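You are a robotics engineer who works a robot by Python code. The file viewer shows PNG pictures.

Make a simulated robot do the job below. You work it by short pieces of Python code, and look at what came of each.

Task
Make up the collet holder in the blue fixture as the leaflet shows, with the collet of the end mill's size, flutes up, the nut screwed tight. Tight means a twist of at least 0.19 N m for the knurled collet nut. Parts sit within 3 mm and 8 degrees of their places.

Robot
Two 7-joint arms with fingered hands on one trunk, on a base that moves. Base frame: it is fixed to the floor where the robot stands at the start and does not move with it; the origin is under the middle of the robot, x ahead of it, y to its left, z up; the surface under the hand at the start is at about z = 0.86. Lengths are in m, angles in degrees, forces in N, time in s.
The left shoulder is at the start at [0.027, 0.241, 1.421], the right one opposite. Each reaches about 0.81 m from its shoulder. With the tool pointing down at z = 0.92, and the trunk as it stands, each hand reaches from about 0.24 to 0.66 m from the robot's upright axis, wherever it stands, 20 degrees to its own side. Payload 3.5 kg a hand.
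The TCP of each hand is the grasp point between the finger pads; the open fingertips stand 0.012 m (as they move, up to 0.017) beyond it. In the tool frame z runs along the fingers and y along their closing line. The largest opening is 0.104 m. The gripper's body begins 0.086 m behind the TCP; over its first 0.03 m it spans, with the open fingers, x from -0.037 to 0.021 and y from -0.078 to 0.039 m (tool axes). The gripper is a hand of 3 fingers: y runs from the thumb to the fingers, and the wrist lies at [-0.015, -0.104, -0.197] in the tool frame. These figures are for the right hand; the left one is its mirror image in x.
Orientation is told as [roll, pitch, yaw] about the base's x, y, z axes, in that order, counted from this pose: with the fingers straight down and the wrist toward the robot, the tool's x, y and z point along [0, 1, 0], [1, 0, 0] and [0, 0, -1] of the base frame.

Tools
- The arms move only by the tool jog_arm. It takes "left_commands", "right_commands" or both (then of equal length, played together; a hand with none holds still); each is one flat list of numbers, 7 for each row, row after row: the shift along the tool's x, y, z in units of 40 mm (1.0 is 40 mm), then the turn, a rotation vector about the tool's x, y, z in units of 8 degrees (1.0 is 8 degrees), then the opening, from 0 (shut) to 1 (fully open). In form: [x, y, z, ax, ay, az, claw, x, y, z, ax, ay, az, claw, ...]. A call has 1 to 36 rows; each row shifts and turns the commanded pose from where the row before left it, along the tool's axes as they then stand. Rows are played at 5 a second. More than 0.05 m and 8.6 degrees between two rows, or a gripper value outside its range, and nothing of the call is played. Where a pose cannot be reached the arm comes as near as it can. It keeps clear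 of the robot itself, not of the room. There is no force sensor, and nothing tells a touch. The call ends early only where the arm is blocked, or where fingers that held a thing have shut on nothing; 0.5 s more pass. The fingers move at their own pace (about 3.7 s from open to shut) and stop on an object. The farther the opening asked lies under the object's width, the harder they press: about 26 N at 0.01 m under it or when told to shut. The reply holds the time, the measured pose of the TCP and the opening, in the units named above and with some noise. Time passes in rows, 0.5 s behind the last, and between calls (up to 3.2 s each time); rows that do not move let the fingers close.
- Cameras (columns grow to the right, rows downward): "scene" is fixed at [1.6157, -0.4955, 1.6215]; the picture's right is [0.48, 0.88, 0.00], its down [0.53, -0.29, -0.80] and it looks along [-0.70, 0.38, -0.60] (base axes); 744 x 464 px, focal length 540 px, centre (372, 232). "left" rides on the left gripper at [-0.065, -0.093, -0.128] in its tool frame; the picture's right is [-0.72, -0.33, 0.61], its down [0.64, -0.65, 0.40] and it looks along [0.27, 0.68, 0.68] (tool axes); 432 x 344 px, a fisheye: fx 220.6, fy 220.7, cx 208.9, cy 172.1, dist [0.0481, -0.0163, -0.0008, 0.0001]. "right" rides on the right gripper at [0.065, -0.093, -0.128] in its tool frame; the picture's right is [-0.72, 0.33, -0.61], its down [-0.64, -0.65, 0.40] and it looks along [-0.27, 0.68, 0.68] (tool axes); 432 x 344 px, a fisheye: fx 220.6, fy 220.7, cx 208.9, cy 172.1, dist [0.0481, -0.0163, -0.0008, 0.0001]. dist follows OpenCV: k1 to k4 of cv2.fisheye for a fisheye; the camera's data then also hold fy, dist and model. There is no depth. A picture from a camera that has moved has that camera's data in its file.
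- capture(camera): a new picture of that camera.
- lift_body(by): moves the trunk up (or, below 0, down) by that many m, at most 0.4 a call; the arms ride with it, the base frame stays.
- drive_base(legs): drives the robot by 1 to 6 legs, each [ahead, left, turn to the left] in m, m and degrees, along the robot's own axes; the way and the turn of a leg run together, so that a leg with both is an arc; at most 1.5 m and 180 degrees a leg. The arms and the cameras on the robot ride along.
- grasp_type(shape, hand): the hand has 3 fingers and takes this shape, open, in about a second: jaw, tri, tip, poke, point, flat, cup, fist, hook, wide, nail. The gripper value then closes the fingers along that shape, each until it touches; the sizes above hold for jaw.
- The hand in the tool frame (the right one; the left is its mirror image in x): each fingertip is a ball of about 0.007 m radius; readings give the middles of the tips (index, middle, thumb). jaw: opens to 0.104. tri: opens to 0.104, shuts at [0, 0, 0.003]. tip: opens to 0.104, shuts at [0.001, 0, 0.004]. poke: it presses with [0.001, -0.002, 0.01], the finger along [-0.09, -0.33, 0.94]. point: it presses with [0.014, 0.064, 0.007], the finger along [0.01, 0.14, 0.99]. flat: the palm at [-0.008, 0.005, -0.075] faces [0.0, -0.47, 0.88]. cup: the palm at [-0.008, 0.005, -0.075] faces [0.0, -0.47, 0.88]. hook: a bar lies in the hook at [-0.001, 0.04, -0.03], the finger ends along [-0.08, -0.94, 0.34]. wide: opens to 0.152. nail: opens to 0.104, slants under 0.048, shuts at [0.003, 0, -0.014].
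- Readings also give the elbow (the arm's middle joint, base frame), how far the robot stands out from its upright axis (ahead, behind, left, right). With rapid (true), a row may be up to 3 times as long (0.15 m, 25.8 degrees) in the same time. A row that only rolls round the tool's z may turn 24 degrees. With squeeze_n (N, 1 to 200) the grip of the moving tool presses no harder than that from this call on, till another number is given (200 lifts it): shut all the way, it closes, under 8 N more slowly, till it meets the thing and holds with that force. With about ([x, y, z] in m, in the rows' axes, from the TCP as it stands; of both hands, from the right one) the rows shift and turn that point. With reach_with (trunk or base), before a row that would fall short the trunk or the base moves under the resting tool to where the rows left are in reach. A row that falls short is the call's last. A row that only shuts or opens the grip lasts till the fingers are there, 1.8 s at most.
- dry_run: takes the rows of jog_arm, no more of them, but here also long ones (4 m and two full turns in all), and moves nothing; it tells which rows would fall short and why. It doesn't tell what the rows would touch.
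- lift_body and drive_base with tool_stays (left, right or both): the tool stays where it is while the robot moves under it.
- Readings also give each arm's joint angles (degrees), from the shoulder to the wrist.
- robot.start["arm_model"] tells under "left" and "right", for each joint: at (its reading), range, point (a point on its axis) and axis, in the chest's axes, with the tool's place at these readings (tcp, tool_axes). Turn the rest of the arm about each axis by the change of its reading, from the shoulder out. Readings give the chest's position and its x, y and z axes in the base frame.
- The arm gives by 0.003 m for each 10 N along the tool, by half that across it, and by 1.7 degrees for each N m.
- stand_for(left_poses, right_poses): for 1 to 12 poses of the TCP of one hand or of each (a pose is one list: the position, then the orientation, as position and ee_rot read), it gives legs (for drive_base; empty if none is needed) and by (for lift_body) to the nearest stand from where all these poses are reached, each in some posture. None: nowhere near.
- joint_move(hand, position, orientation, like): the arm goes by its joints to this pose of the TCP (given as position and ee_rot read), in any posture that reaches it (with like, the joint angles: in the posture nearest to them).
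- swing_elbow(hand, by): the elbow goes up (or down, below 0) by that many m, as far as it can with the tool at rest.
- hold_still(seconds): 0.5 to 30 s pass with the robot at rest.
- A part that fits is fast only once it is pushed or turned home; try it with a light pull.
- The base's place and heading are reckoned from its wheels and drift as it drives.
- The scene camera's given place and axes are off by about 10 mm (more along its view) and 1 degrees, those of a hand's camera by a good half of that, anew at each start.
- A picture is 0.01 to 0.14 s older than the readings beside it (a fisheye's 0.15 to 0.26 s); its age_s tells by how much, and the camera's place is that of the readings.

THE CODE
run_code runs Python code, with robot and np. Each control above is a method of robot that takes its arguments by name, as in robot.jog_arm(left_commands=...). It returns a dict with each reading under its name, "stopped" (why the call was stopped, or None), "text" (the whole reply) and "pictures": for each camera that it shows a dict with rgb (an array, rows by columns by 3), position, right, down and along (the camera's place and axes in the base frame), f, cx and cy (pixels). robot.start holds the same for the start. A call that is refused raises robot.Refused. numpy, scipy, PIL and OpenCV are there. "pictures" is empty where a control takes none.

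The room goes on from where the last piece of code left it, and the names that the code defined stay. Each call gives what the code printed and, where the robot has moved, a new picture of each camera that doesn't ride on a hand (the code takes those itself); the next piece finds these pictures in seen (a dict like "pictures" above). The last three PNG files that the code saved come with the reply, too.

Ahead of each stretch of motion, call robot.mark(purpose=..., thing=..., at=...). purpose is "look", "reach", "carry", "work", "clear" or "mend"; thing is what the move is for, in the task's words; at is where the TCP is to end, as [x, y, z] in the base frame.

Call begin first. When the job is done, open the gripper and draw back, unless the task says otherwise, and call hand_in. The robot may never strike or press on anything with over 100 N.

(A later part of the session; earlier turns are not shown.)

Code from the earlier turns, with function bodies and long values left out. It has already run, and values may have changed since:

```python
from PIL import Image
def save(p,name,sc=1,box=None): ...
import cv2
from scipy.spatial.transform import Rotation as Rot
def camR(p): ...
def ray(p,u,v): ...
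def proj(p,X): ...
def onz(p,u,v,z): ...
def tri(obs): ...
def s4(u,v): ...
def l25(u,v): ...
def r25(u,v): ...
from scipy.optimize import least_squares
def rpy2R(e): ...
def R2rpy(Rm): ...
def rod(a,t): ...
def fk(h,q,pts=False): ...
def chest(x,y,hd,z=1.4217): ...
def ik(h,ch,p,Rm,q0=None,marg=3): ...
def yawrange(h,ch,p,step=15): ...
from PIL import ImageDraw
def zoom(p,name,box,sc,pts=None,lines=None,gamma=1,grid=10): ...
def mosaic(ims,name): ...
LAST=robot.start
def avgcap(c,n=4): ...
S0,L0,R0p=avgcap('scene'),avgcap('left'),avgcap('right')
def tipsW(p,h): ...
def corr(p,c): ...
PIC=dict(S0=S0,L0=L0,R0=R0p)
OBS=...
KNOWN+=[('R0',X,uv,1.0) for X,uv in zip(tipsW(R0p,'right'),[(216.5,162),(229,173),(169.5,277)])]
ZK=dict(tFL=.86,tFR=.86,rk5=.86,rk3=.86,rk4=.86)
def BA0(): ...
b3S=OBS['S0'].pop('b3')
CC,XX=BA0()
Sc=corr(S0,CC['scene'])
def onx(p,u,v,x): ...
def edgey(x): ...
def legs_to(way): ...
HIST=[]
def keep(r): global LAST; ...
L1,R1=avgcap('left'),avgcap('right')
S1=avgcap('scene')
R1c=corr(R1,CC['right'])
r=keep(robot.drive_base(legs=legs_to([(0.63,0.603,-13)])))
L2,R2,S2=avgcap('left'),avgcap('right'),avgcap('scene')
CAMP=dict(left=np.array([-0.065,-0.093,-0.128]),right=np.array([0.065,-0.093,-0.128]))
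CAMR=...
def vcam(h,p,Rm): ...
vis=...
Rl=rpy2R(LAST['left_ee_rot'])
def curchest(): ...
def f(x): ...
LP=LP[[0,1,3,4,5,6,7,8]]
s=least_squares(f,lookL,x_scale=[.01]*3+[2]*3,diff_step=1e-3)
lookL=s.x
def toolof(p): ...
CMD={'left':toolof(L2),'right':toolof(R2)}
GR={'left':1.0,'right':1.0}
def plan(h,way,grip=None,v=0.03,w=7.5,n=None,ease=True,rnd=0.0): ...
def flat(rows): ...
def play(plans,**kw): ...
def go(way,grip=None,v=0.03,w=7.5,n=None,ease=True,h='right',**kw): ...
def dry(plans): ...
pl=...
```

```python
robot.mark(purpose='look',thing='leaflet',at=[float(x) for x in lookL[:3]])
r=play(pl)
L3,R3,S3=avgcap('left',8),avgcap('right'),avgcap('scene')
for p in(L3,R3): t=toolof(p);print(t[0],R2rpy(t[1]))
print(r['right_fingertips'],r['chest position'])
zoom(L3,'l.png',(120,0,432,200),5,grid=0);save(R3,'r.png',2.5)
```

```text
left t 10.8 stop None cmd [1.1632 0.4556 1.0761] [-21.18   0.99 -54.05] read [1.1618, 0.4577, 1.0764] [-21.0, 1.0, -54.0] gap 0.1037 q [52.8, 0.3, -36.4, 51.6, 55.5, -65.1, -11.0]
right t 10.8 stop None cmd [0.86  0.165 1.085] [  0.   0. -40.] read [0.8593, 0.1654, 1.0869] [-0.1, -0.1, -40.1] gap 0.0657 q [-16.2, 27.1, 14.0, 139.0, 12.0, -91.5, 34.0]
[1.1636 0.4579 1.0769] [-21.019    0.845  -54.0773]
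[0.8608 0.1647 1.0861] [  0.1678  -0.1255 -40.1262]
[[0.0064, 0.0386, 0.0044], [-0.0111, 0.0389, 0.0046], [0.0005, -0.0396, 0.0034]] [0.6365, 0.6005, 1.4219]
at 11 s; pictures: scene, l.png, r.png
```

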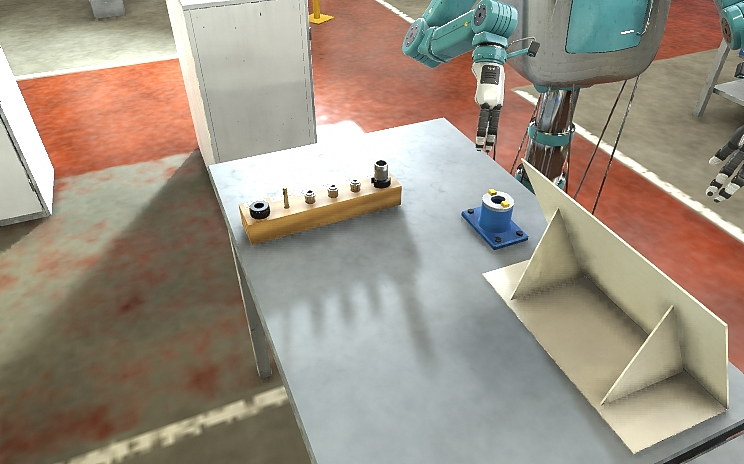

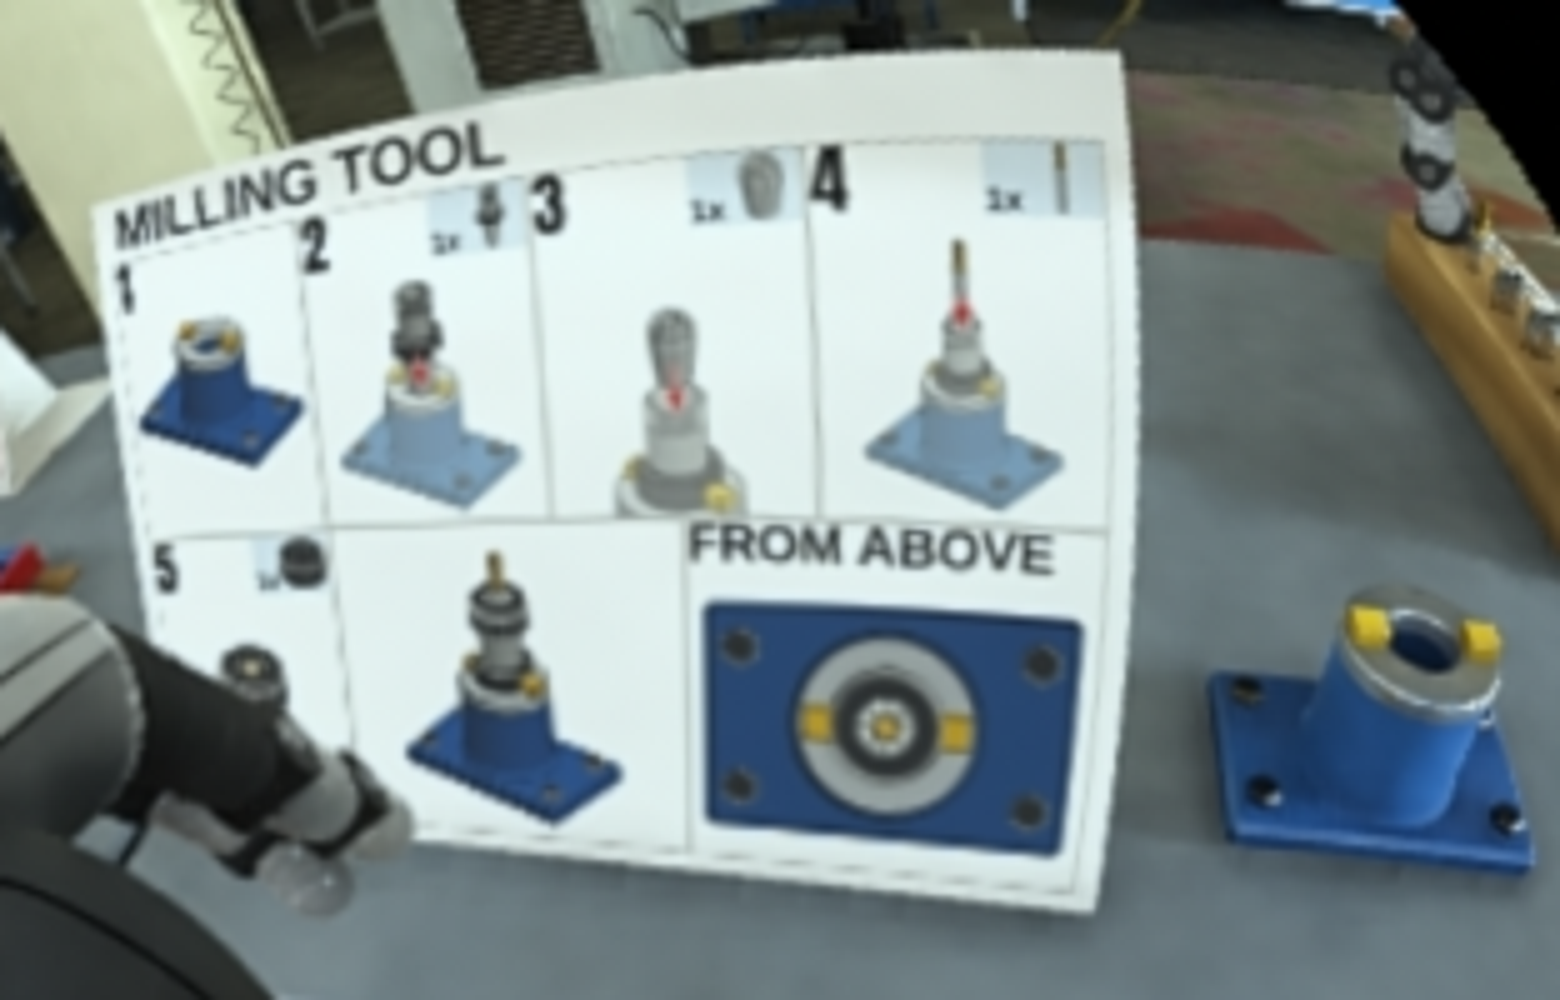

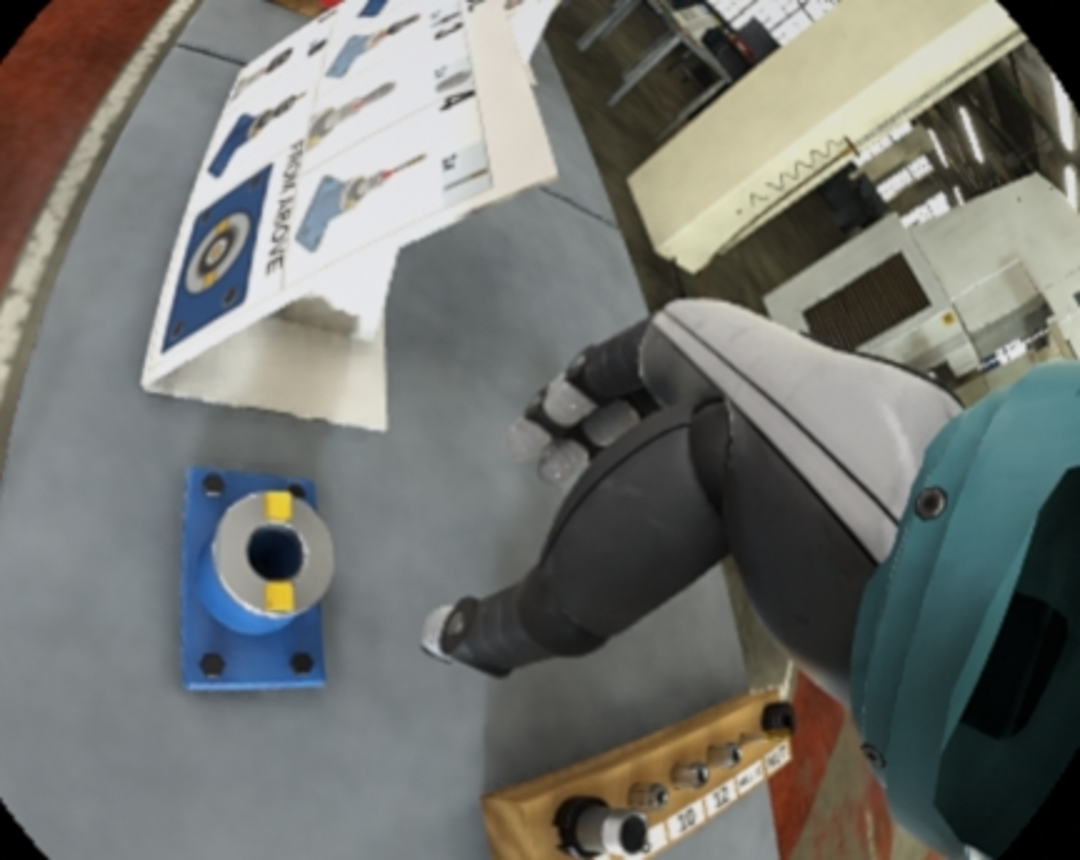

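```python
XX['b3']=onz(Sc,*b3S,0.8796);XX['b4']=XX['b1']+XX['b3']-XX['b2'];OBS['S0']['b3']=b3S
def C(p): return corr(corr(p,CC[p['cam']]),p.get('own',np.zeros(6)))
def allpts(p): return proj(C(p),np.array(list(XX.values())))
zoom(R3,'a.png',(60,175,150,290),10,allpts(R3))
zoom(R3,'b.png',(185,265,325,344),10,allpts(R3),gamma=.7)
zoom(L3,'c.png',(352,0,432,185),7,allpts(L3),gamma=.8)
for n in XX: print(n,proj(C(R3),XX[n]).round(1),proj(C(L3),XX[n]).round(1))
```

```text
b1 [[118.6 264.5]] [[415.5 144.1]]
b2 [[115.9 196.1]] [[369.3 138.9]]
c10 [[280.2 310.6]] [[430.1  64.2]]
c12 [[293.7 302. ]] [[423.   55.9]]
c8 [[264.1 319.5]] [[437.3  73.4]]
fix [[108.  219.4]] [[404.5 129.8]]
holder [[252.7 333.7]] [[450.1  77.1]]
k1 [[109.7 237.3]] [[416.8 128.5]]
k2 [[109.  200.4]] [[394.3 125.7]]
mill [[315.5 293.5]] [[417.7  41. ]]
nut [[314.9 288.4]] [[410.4  42.2]]
rk1 [[316.4 303.5]] [[418.   46.3]]
rk2 [[207.6 322.5]] [[441.9 103.1]]
rk3 [[190.2 319.3]] [[435.3 119. ]]
rk4 [[294.7 278. ]] [[396.9  56. ]]
rk5 [[198.  358.9]] [[457.2 122.9]]
sc [[152.9 171. ]] [[336.7 117.9]]
stop [[220.   67.2]] [[344.7  11.4]]
tFL [[ 74.5 495.3]] [[543.2 235.9]]
tFR [[315.6 381.3]] [[467.1  68.7]]
b3 [[ 83.  192.2]] [[372.3 159.1]]
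b4 [[ 82.4 264.6]] [[421.3 164.5]]
at 11 s; pictures: a.png, b.png, c.png
```

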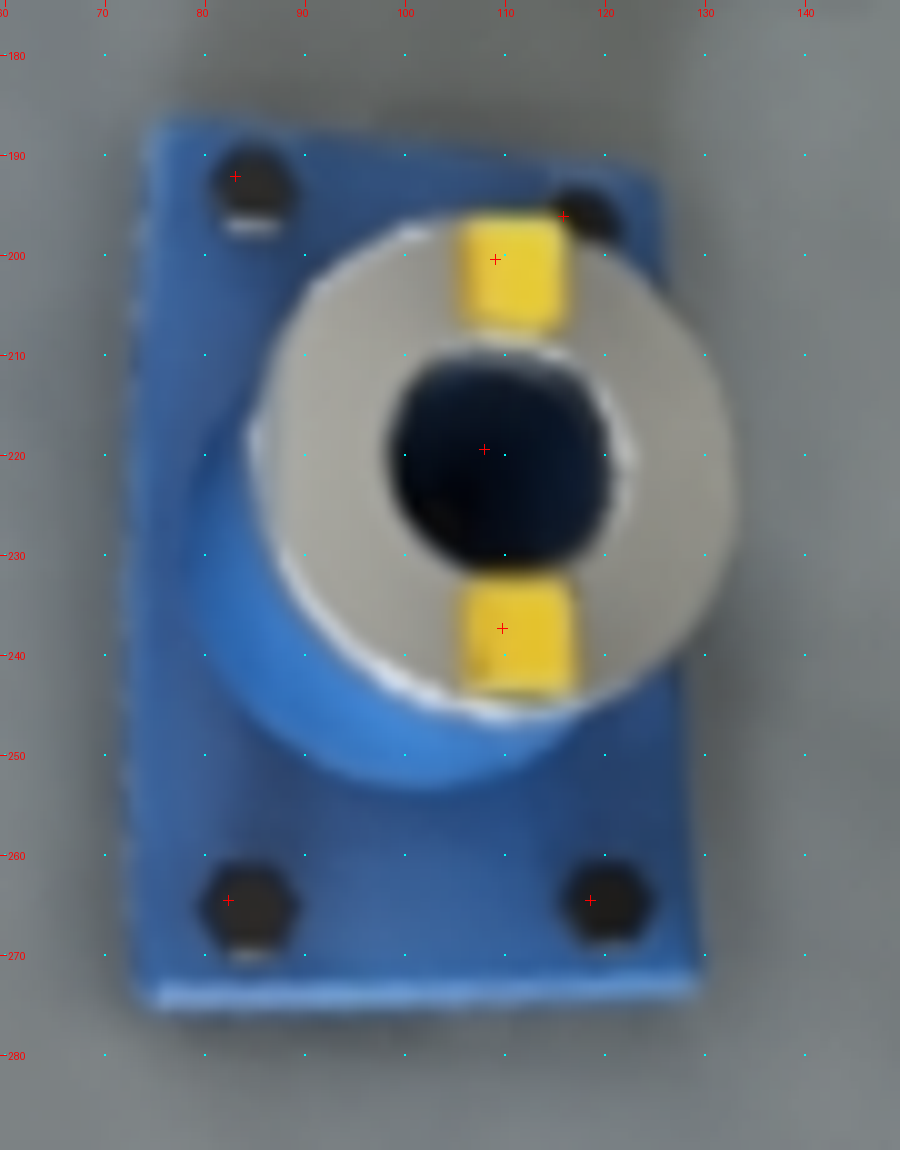

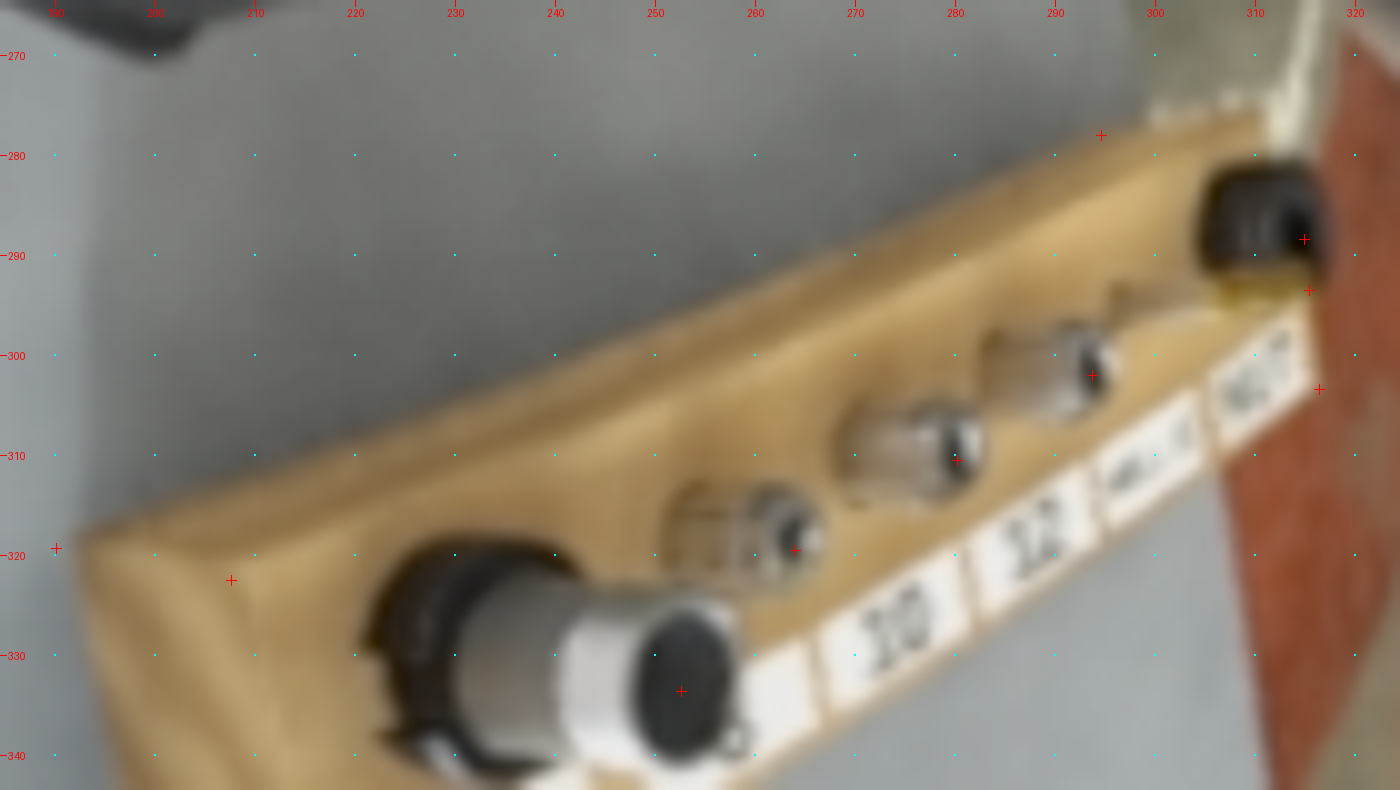

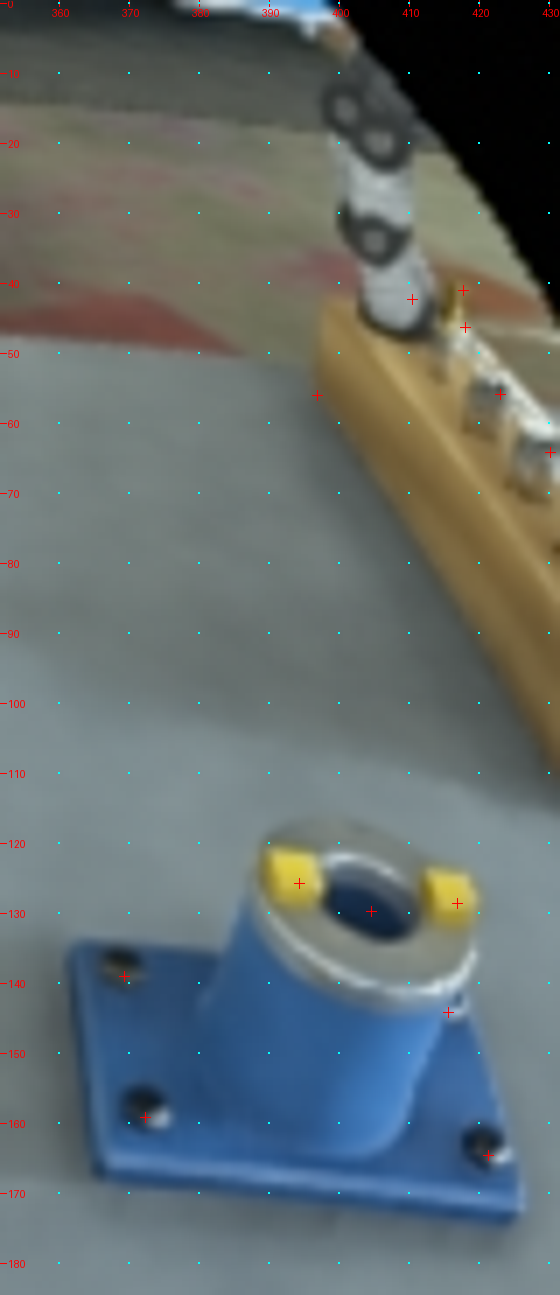

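```python
PIC.update(R3=R3,L3=L3)
OBS['R3']=dict(b1=(120.6,264.9),b3=(85.1,192.8),b4=(84.7,265.3),fix=(109.8,221.0),k1=(111.2,201.6),k2=(111.8,238.2),holder=(252.8,333.3),c8=(263.9,318.3),c10=(279.9,309.6),c12=(293.5,301.3),nut=(314.5,287.5),rk2=(208.3,321.5),rk3=(191.8,318),sc=(154.3,171.8),stop=(222,70))
OBS['R3']['k1'],OBS['R3']['k2']=OBS['R3']['k2'],OBS['R3']['k1']
OBS['L3']=dict(b2=(369.2,137.2),b3=(372.7,157.5),b4=(421.3,163.1),fix=(404.2,128.3),k2=(393.6,123.6),k1=(416.3,126.6),stop=(343.3,10.3),mill=(416.2,40))
Rr3=None
def BA():
    names=sorted({n for o in OBS.values() for n in o});cams=['scene','left','right'];keys=[k for k in OBS if PIC[k]['cam']!='scene']
    X0=[XX[n] if n in XX else tri([(C(PIC[k]),*o[n]) for k,o in OBS.items() if n in o])[0] for n in names]
    n0=21+6*len(keys)
    def odo(p,o):
        q=dict(p);Rz=rod([0,0,1],o[2]);q['position']=Rz@p['position']+[o[0],o[1],0];q['right'],q['down'],q['along']=(Rz@camR(p)).T;return q
    def f(x,rep=False):
        Cc={c:x[6*i:6*i+6] for i,c in enumerate(cams)};o=x[18:21];own=dict(zip(keys,x[21:n0].reshape(-1,6)));X=dict(zip(names,x[n0:].reshape(-1,3)));r=[]
        for k,ob in OBS.items():
            q=corr(PIC[k],Cc[PIC[k]['cam']])
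            if k in own: q=corr(q,own[k])
            if k in('L0','R0'): q=odo(q,o)
            e=proj(q,[X[n] for n in ob])-np.array(list(ob.values()));r.append(e.ravel()/.35)
            if rep: print(k,'rms %.2f'%np.sqrt((e**2).mean()),{n:v.round(1).tolist() for n,v in zip(ob,e) if np.abs(v).max()>.7},(own[k][:3]*1000).round(1) if k in own else '',np.degrees(own[k][3:]).round(2) if k in own else '')
        for k,Xk,uv,s in KNOWN:
            q=corr(PIC[k],Cc[PIC[k]['cam']])
            if k=='S0' and Xk[0]<.55: Xk=rod([0,0,1],o[2])@Xk+[o[0],o[1],0]
            e=proj(q,Xk)[0]-uv;r.append(e/s)
            if rep and np.abs(e).max()>.8: print('known',k,uv,e.round(1))
        r.append([(X[n][2]-z)/.003 for n,z in ZK.items()])
        for a,b in SAMEZ: r.append([(X[a][2]-X[b][2])/.0003])
        for c in cams: r.append(Cc[c]/(np.r_[[.01]*3,[.017]*3]*(1 if c=='scene' else .55)))
        r.append(o/[.01,.01,.01])
        for k in keys: r.append(own[k]/np.r_[[OWN[0]]*3,[OWN[1]]*3])
        return np.concatenate(r)
    s=least_squares(f,np.r_[np.ravel([CC[c] for c in cams]),np.zeros(n0-18),np.ravel(X0)],x_scale=.01,loss='soft_l1',f_scale=2,max_nfev=15)
    f(s.x,True);print('odo',s.x[18:21])
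    for i,c in enumerate(cams): CC[c]=s.x[6*i:6*i+6];print(c,CC[c][:3],np.degrees(CC[c][3:]))
    for k,o in zip(keys,s.x[21:n0].reshape(-1,6)): PIC[k]['own']=o
    XX.update(dict(zip(names,s.x[n0:].reshape(-1,3))))
    for n in('holder','c10','mill','nut','fix','k1','k2','rk2'): print(n,XX[n])
SAMEZ=[('b1','b2'),('b1','b3'),('b1','b4'),('k1','k2'),('c8','c10'),('c8','c12'),('rk1','rk2'),('rk3','rk4'),('rk3','rk5'),('tFL','tFR'),('tFL','rk3')]
OWN=[.0005,.0015]
BA()
a=onz(C(R3),222,330,.913);b=onz(C(R3),222.5,338,.913);m=(a+b)/2-XX['holder'];print(a,b,np.linalg.norm(a-b),m,np.degrees(np.arctan2(m[1],m[0])))
d=XX['b2']+XX['b3']-XX['b1']-XX['b4'];print('fixture dir',np.degrees(np.arctan2(d[1],d[0])))
def circ(c,r,z=None,Rm=np.eye(3),n=60):
    t=np.linspace(0,2*np.pi,n+1);c=np.array([c[0],c[1],c[2] if z is None else z]);return c+np.stack([r*np.cos(t),r*np.sin(t),0*t],1)@Rm.T
def holder_lines(top,ang,Rm=np.eye(3),H=0.0555):
    top=np.array(top);ls=[circ([0,0,z],r) for z,r in[(0,.0125),(0,.016),(-.014,.016),(-H+.012,.023),(-H,.023)]]
    for sg in(0,180):
        Rz=rod([0,0,1],np.radians(ang+sg))
        for z in(-H,-H+.012): ls.append(np.array([[.0215,.008,z],[.0163,.008,z],[.0163,-.008,z],[.0215,-.008,z]])@Rz.T)
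    return [top+l@Rm.T for l in ls]
def over(p,ls,c,half,sc,gamma=.7,pts=None,name=None):
    q=C(p);u,v=proj(q,c)[0];box=(int(u-half),int(v-half),int(u+half),int(v+half))
    return zoom(p,name,box,sc,None if pts is None else proj(q,pts),[proj(q,l) for l in ls],gamma=gamma)
ls=holder_lines(XX['holder'],np.degrees(np.arctan2(m[1],m[0])))
mosaic([over(p,ls,XX['holder']-[0,0,.03],24,11,.55) for p in(S3,R3,R0p)],'a.png')
```

```text
S0 rms 0.14 {}  
L0 rms 0.19 {} [-0.1 -0.3  0.2] [-0.   -0.   -0.07]
R0 rms 0.20 {} [-0.1  0.4 -0.2] [ 0.01 -0.02  0.05]
R3 rms 0.14 {} [ 0.2 -0.2 -0.1] [-0.01  0.02 -0.04]
L3 rms 0.18 {} [0.1 0.2 0. ] [0.   0.02 0.06]
known L0 (243, 287) [0.4 0.8]
known R0 (229, 173) [-0.8  0.1]
known R0 (169.5, 277) [ 0.4 -1. ]
odo [-0.0007 -0.0046  0.0025]
scene [0.006  0.0063 0.0105] [-1.3167 -0.6441 -0.5195]
left [ 0.0003 -0.0018  0.0042] [-0.0639  0.6387 -0.3993]
right [ 0.0052  0.0021 -0.0124] [ 0.2695 -0.6135  0.3634]
holder [0.6823 0.0253 0.968 ]
c10 [ 0.676  -0.0941  0.9381]
mill [ 0.6702 -0.2045  0.9651]
nut [ 0.6659 -0.2631  0.9358]
fix [0.89   0.2016 0.9369]
k1 [0.8657 0.2032 0.9441]
k2 [0.9145 0.1993 0.9441]
rk2 [0.7135 0.0631 0.9119]
[0.6891 0.041  0.913 ] [0.6747 0.044  0.913 ] 0.014703935887198162 [-0.0003  0.0172 -0.055 ] 91.15023230663985
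fixture dir -4.602473379319759
at 11 s; pictures: a.png
```

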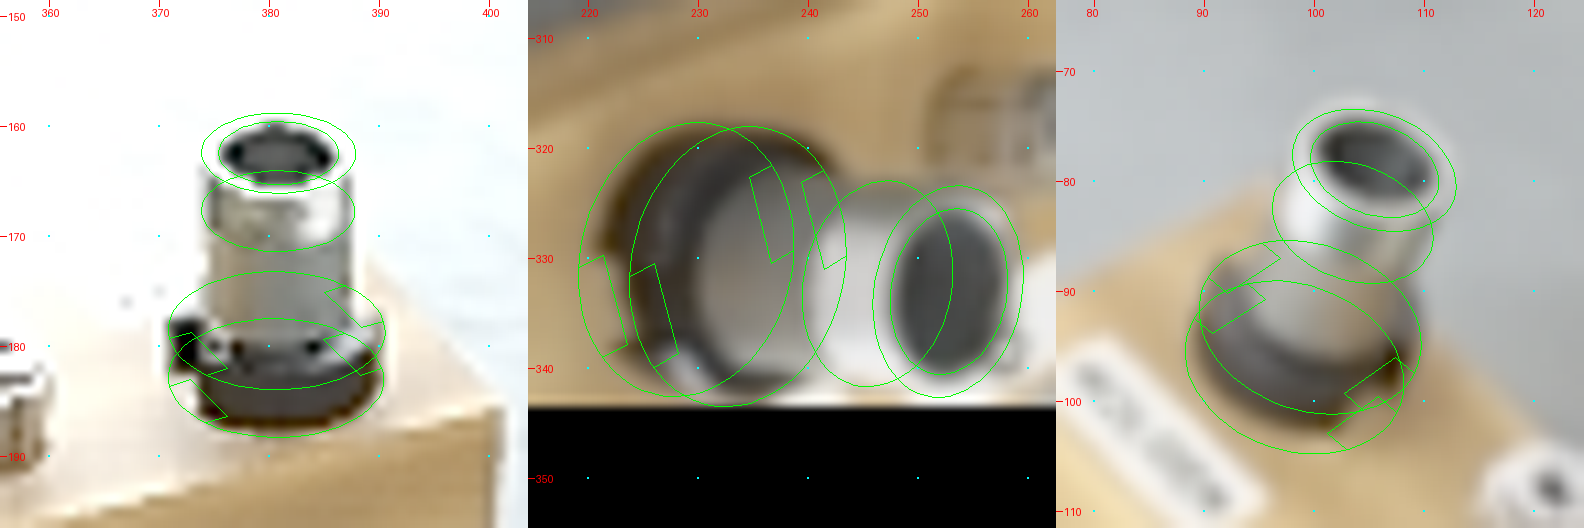

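```python
NS=[3]
def snap(left=False):
    NS[0]+=1;i=NS[0];out=[]
    for c,k in[('right','R'),('scene','S')]+([('left','L')] if left else []):
        p=avgcap(c);p['cmd']=dict(CMD);PIC[k+str(i)]=p;globals()[k+str(i)]=p;out.append(p)
    t=toolof(out[0]);print('snap',i,'tool',t[0],R2rpy(t[1]).round(2),'-cmd mm',((t[0]-CMD['right'][0])*1000).round(1),'tips',LAST['right_fingertips'])
    return out
def tcp_for(X,yaw,z,off=(-0.0022,0.0003)):
    p=np.array([X[0],X[1],z])-rpy2R([0,0,yaw])@[off[0],off[1],0];return p
def mark(pu,th,at): robot.mark(purpose=pu,thing=th,at=[float(x) for x in at])
mark('reach','collet holder',tcp_for(XX['holder'],-59,0.957))
go([(tcp_for(XX['holder'],-59,1.015)+[.015,.012,0],[0,0,-58]),(tcp_for(XX['holder'],-59,0.995),[0,0,-59])],grip=0.5,v=.035)
snap()
save(R4,'a.png',2.5)
ls=holder_lines(XX['holder'],86,H=.052)
over(R4,ls,XX['holder']-[0,0,.02],60,9,.6,np.r_[tipsW(R4,'right'),list(XX.values())],name='b.png')
```

```text
right t 12.9 stop None cmd [0.684  0.0267 0.995 ] [  0.   0. -59.] read [0.6838, 0.0255, 0.9943] [-0.2, -0.1, -58.9] gap 0.0522 q [-41.7, 18.3, 43.3, 119.3, 24.2, -58.5, 25.3]
snap 4 tool [0.6857 0.0246 0.9934] [ -0.02  -0.1  -58.83] -cmd mm [ 1.7 -2.1 -1.6] tips [[0.0063, 0.0332, 0.004], [-0.0108, 0.0329, 0.0044], [0.0003, -0.0337, 0.0035]]
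at 13 s; pictures: scene, a.png, b.png
```

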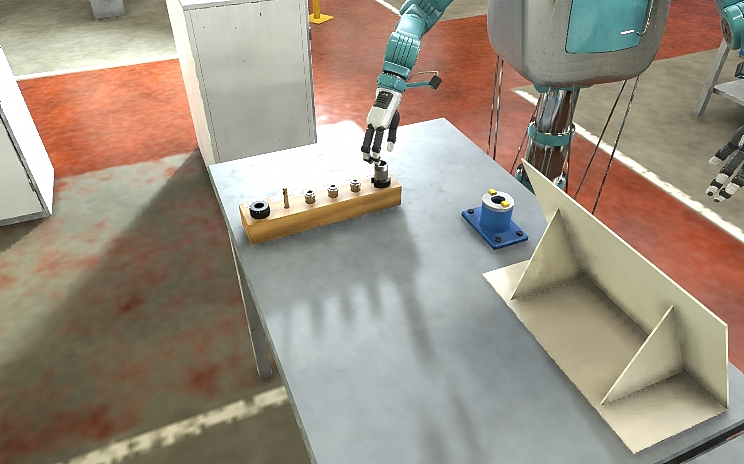

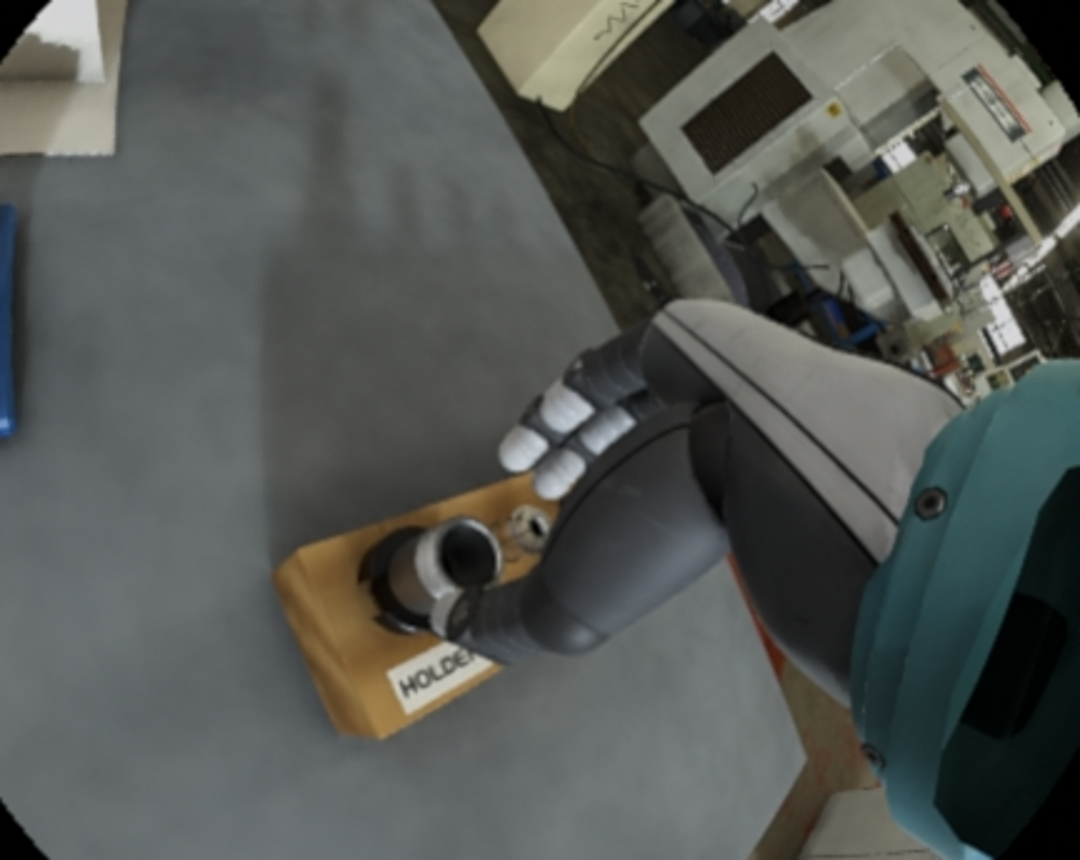

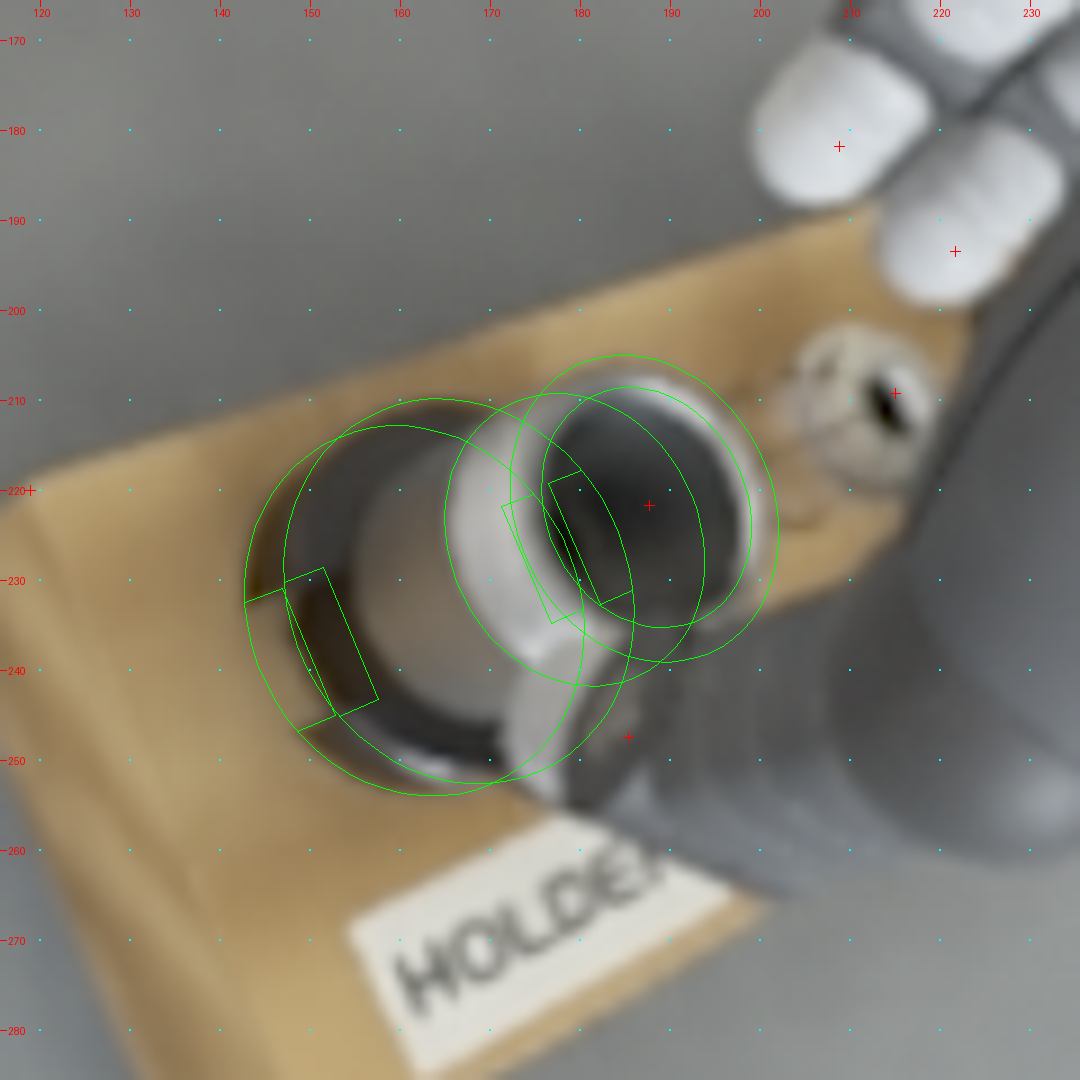

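```python
OBS['R4']=dict(holder=(186.9,221.5),c8=(214.0,210.0),rk2=(118.3,219.2),rk3=(109,229.2),rk5=(135,292.3),sc=(45.5,61.5),tFR=(322,304.5))
KNOWN+=[('R4',X,uv,0.7) for X,uv in zip(toolof(R4)[0]+R4['right_tips']@toolof(R4)[1].T,[(206.9,180.7),(220.5,192.0)])]
BA()
def tipsC(p):
    t=toolof(PIC['R'+[k for k in PIC if PIC[k] is p][0][1:]]);return t[0]+p['right_tips']@t[1].T
def balls(p,r=.007):
    out=[]
    for X in tipsC(p):
        d=X-C(p)['position'];d/=np.linalg.norm(d);a=np.cross(d,[0,0,1.]);a/=np.linalg.norm(a);out.append(circ(X,r,Rm=np.stack([a,np.cross(d,a),d],1)))
    return out
def holder_lines(top,ang,Rm=np.eye(3),H=0.052,taper=False):
    top=np.array(top);ls=[circ([0,0,z],r) for z,r in[(0,.0118),(0,.015),(-.014,.015),(-H+.012,.023),(-H,.023)]+([(-H-.048,.009)] if taper else [])]
    for sg in(0,180):
        Rz=rod([0,0,1],np.radians(ang+sg))
        for z in(-H,-H+.012): ls.append(np.array([[.0215,.008,z],[.0163,.008,z],[.0163,-.008,z],[.0215,-.008,z]])@Rz.T)
    return [top+l@Rm.T for l in ls]
PIC['S3']=S3
over(R4,holder_lines(XX['holder'],85.4)+balls(R4),XX['holder']-[0,0,.0],50,10,.6,name='b.png')
mosaic([over(S4,balls(S4),toolof(R4)[0]+[0,0,.015],28,12),over(S3,balls(S3),toolof(R3)[0]+[0,0,.015],28,12)],'a.png')
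```

```text
S0 rms 0.18 {}  
L0 rms 0.20 {} [-0.2 -0.3  0.1] [-0.01 -0.   -0.09]
R0 rms 0.20 {} [-0.1  0.4 -0.1] [-0.05 -0.03  0.03]
R3 rms 0.19 {} [ 0.1 -0.   0.3] [-0.05  0.02 -0.  ]
L3 rms 0.20 {} [0.  0.3 0.1] [-0.    0.01  0.07]
R4 rms 0.25 {} [ 0.3 -0.1 -0.5] [ 0.1   0.02 -0.03]
known S0 (232.7, 65) [ 0.2 -0.8]
known R0 (229, 173) [-1.1  0.4]
known R0 (169.5, 277) [-0.2 -1.1]
odo [-0.0009 -0.0042  0.0003]
scene [0.0054 0.0077 0.0091] [-1.2782 -0.6345 -0.5144]
left [ 0.0002 -0.0021  0.004 ] [-0.1595  0.6251 -0.4463]
right [ 0.0056  0.0023 -0.0128] [ 0.3898 -0.6476  0.3019]
holder [0.6827 0.0247 0.9676]
c10 [ 0.6761 -0.0948  0.9376]
mill [ 0.6704 -0.2053  0.9646]
nut [ 0.666  -0.2641  0.9353]
fix [0.8901 0.2014 0.9365]
k1 [0.8658 0.203  0.9437]
k2 [0.9146 0.199  0.9437]
rk2 [0.7144 0.0627 0.9117]
at 13 s; pictures: b.png, a.png
```

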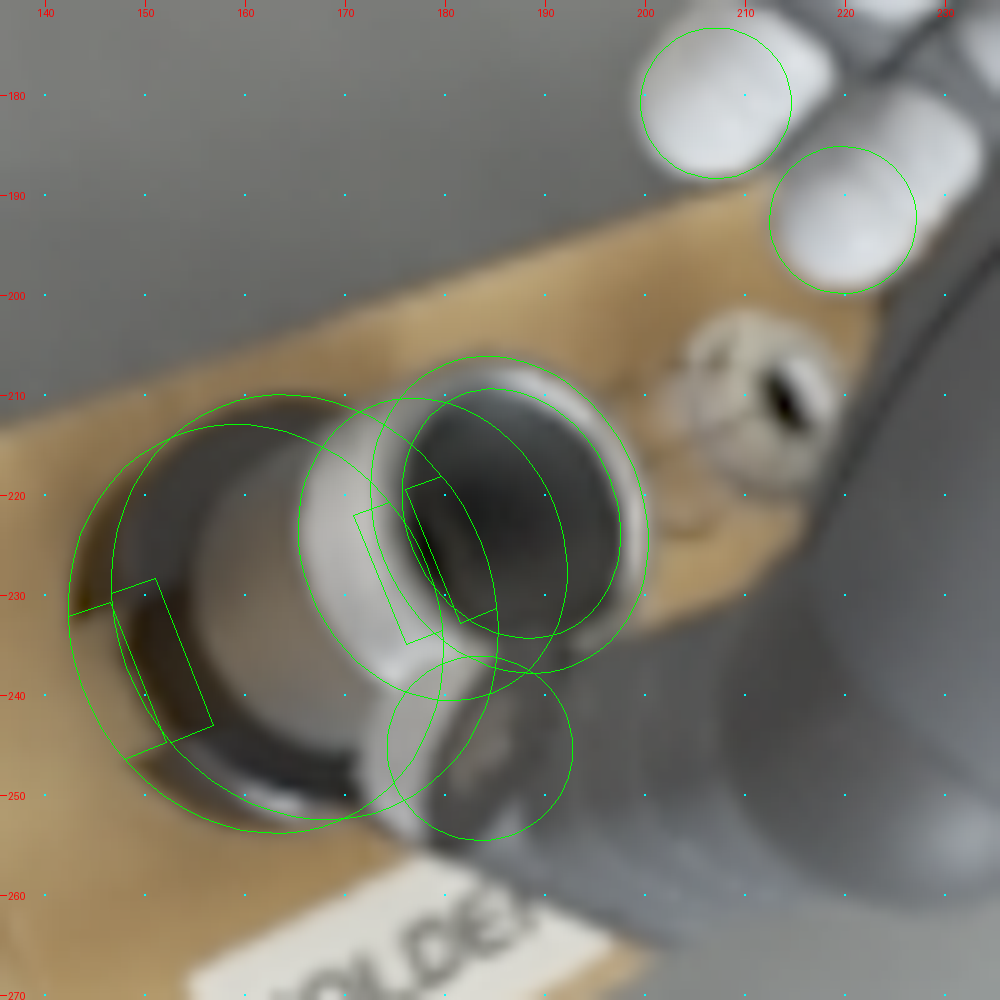

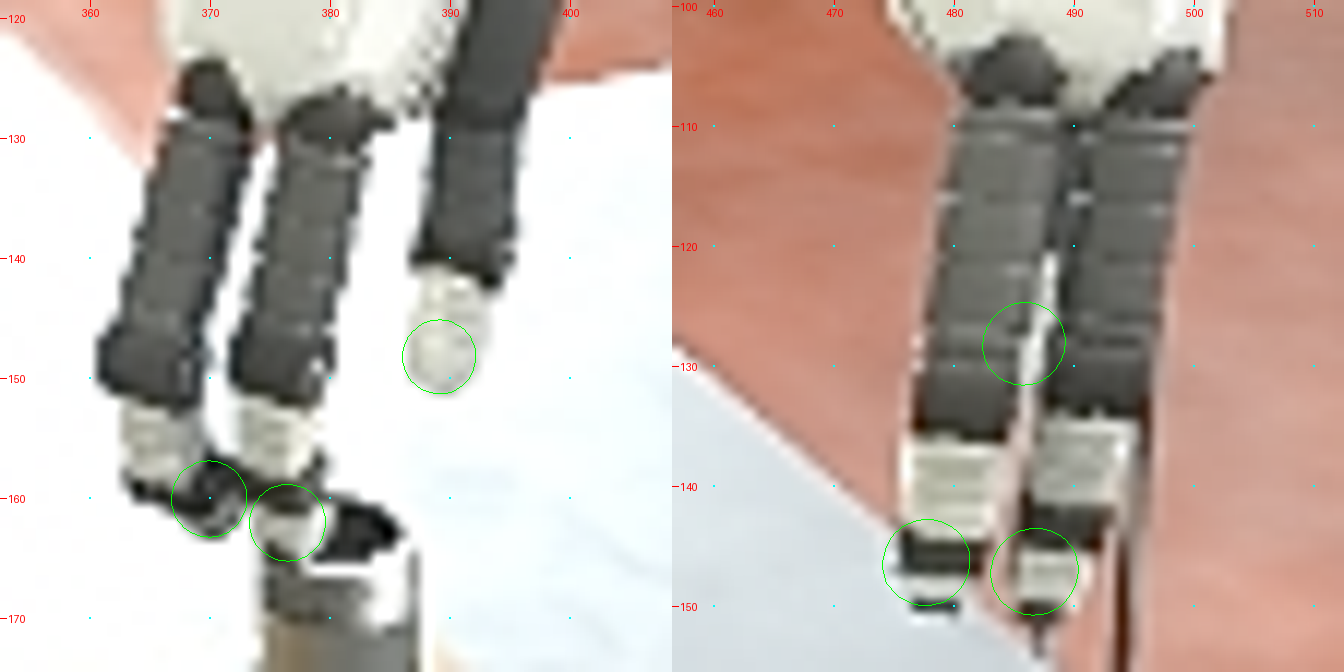

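```python
def lastR(): return PIC['R%d'%NS[0]]
def bias(): p=lastR();return toolof(p)[0]-p['cmd']['right'][0]
tg=tcp_for(XX['holder'],-59,0.952)
go([(tg-bias(),[0,0,-59])],grip=0.42,v=.018)
go([CMD['right']],grip=0.15,squeeze_n=20)
snap()
over(R5,holder_lines(XX['holder'],85.4)+balls(R5),XX['holder']-[0,0,.02],50,10,.6,name='b.png')
over(S5,holder_lines(XX['holder'],85.4)+balls(S5),XX['holder']-[0,0,.02],30,14,.8,name='a.png')
```

```text
right t 14.1 stop None cmd [0.6828 0.0282 0.9536] [  0.   0. -59.] read [0.6813, 0.028, 0.9533] [-0.1, -0.1, -58.8] gap 0.0422 q [-39.6, 15.9, 39.7, 112.9, 21.0, -52.0, 23.8]
right t 15.4 stop None cmd [0.6828 0.0282 0.9536] [  0.   0. -59.] read [0.6809, 0.0278, 0.9529] [-0.3, 0.0, -58.9] gap 0.0272 q [-39.6, 15.9, 39.7, 112.8, 20.9, -52.0, 23.8]
snap 5 tool [0.6828 0.0283 0.9527] [ -0.12  -0.05 -58.9 ] -cmd mm [ 0.   0.  -0.9] tips [[0.0059, 0.0194, 0.0029], [-0.0115, 0.0224, 0.0034], [0.0016, -0.018, 0.0021]]
at 15 s; pictures: scene, b.png, a.png
```

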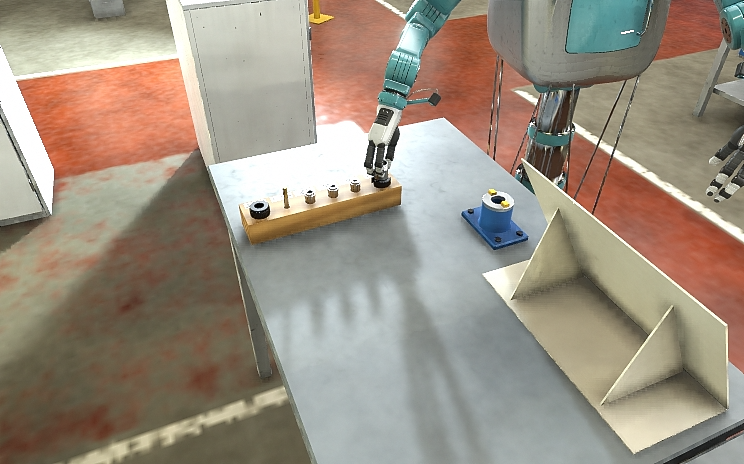

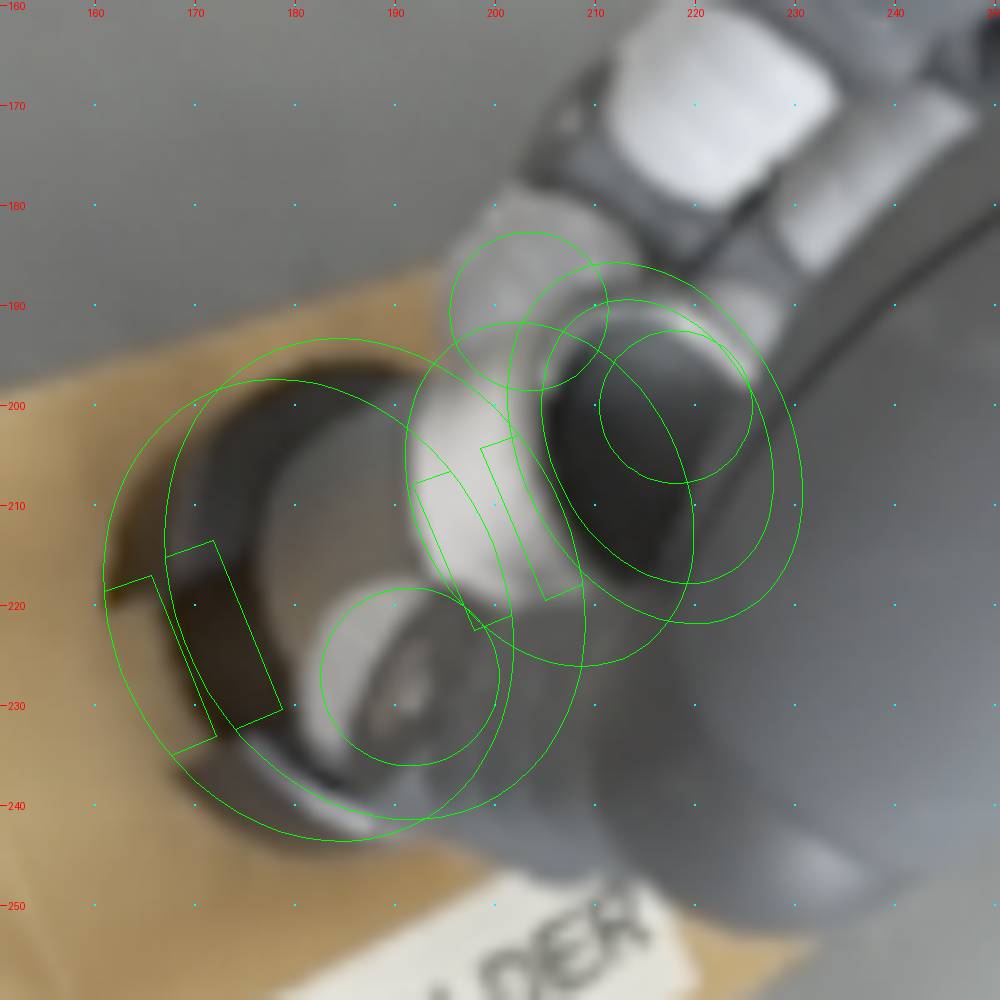

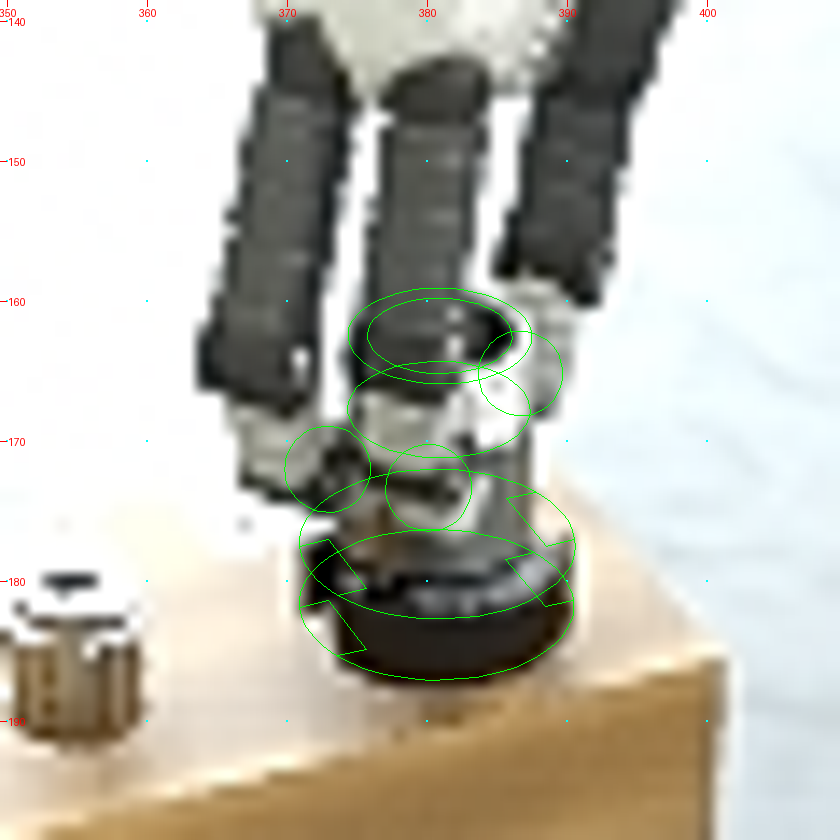

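```python
snap()
print(np.abs(R6['rgbf']-R5['rgbf']).mean())
g=lambda p:cv2.cvtColor(p['rgb'],cv2.COLOR_RGB2GRAY).astype(np.float32)
print(cv2.phaseCorrelate(g(R5)[190:300,100:180],g(R6)[190:300,100:180]))
for r in HIST: print(r['time_s'],r['chest position'],r['chest axes'][2],r['robot x, y, heading'],r['left_position'])
for i in range(3): print(robot.capture(camera='left')['pictures']['left']['position'],L3['position'])
```

```text
snap 6 tool [0.6828 0.0283 0.9527] [ -0.12  -0.05 -58.9 ] -cmd mm [ 0.   0.  -0.9] tips [[0.0059, 0.0194, 0.0029], [-0.0115, 0.0224, 0.0034], [0.0016, -0.018, 0.0021]]
1.3675890037324145
((0.0213688686685245, -0.06416462136009926), 0.9924697468678156)
6.5 [0.6157, 0.7118, 1.4211] [0.0185, -0.005, 0.9998] [0.6097, 0.7142, -15.5] [1.0194, 0.6975, 1.1643]
8.1 [0.6377, 0.6003, 1.4208] [0.0185, -0.0053, 0.9998] [0.6326, 0.603, -13.3] [1.0385, 0.6047, 1.1647]
10.8 [0.6365, 0.6005, 1.4219] [0.0185, -0.0042, 0.9998] [0.6327, 0.6026, -13.3] [1.1618, 0.4577, 1.0764]
12.9 [0.6365, 0.6005, 1.4219] [0.0184, -0.0042, 0.9998] [0.6327, 0.6026, -13.3] [1.1619, 0.4577, 1.0764]
14.1 [0.6365, 0.6005, 1.4219] [0.0184, -0.0042, 0.9998] [0.6327, 0.6026, -13.3] [1.1618, 0.4576, 1.0765]
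15.4 [0.6364, 0.6002, 1.4219] [0.0184, -0.0044, 0.9998] [0.6327, 0.6026, -13.3] [1.1618, 0.4574, 1.0765]
[1.0982 0.5224 1.2212] [1.0983 0.5228 1.2211]
[1.0982 0.5224 1.2212] [1.0983 0.5228 1.2211]
[1.0982 0.5224 1.2212] [1.0983 0.5228 1.2211]
at 15 s; pictures: none, as the robot has not moved
```

```python
def ortho(p,c,z,half,res=0.00025,gamma=1,q=None):
    hx,hy=(half,half) if np.isscalar(half) else half
    xs=np.arange(hx,-hx,-res);ys=np.arange(hy,-hy,-res);X,Y=np.meshgrid(xs,ys,indexing='ij')
    uv=proj(q or C(p),np.stack([c[0]+X.ravel(),c[1]+Y.ravel(),np.full(X.size,z)],1)).astype(np.float32)
    im=cv2.remap(p['rgbf'].astype(np.float32),uv[:,0].reshape(X.shape),uv[:,1].reshape(X.shape),cv2.INTER_CUBIC)
    return (255*(np.clip(im,0,255)/255)**gamma).astype(np.uint8)
def oim(*a,**k):
    im=Image.fromarray(ortho(*a,**k));d=ImageDraw.Draw(im);st=int(round(.01/k.get('res',.00025)))
    for i in range(-12,13):
        for j in range(-12,13):
            x,y=im.width//2+i*st,im.height//2+j*st;d.rectangle([x-1,y-1,x,y],fill='red' if i==j==0 else 'cyan')
    return im
c=[0.675,0.035]
mosaic([oim(p,c,.9117,.06) for p in(R4,R5)],'a.png')
A,B=[cv2.cvtColor(ortho(p,[0.65,0.05],.9117,.016,.0001),cv2.COLOR_RGB2GRAY).astype(np.float32) for p in(R4,R5)]
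w=np.eye(2,3,dtype=np.float32);print(cv2.findTransformECC(A,B,w,cv2.MOTION_TRANSLATION))
```

```text
(0.9902782418402875, array([[1.    , 0.    , 0.0982],
       [0.    , 1.    , 9.267 ]], dtype=float32))
at 15 s; pictures: a.png
```

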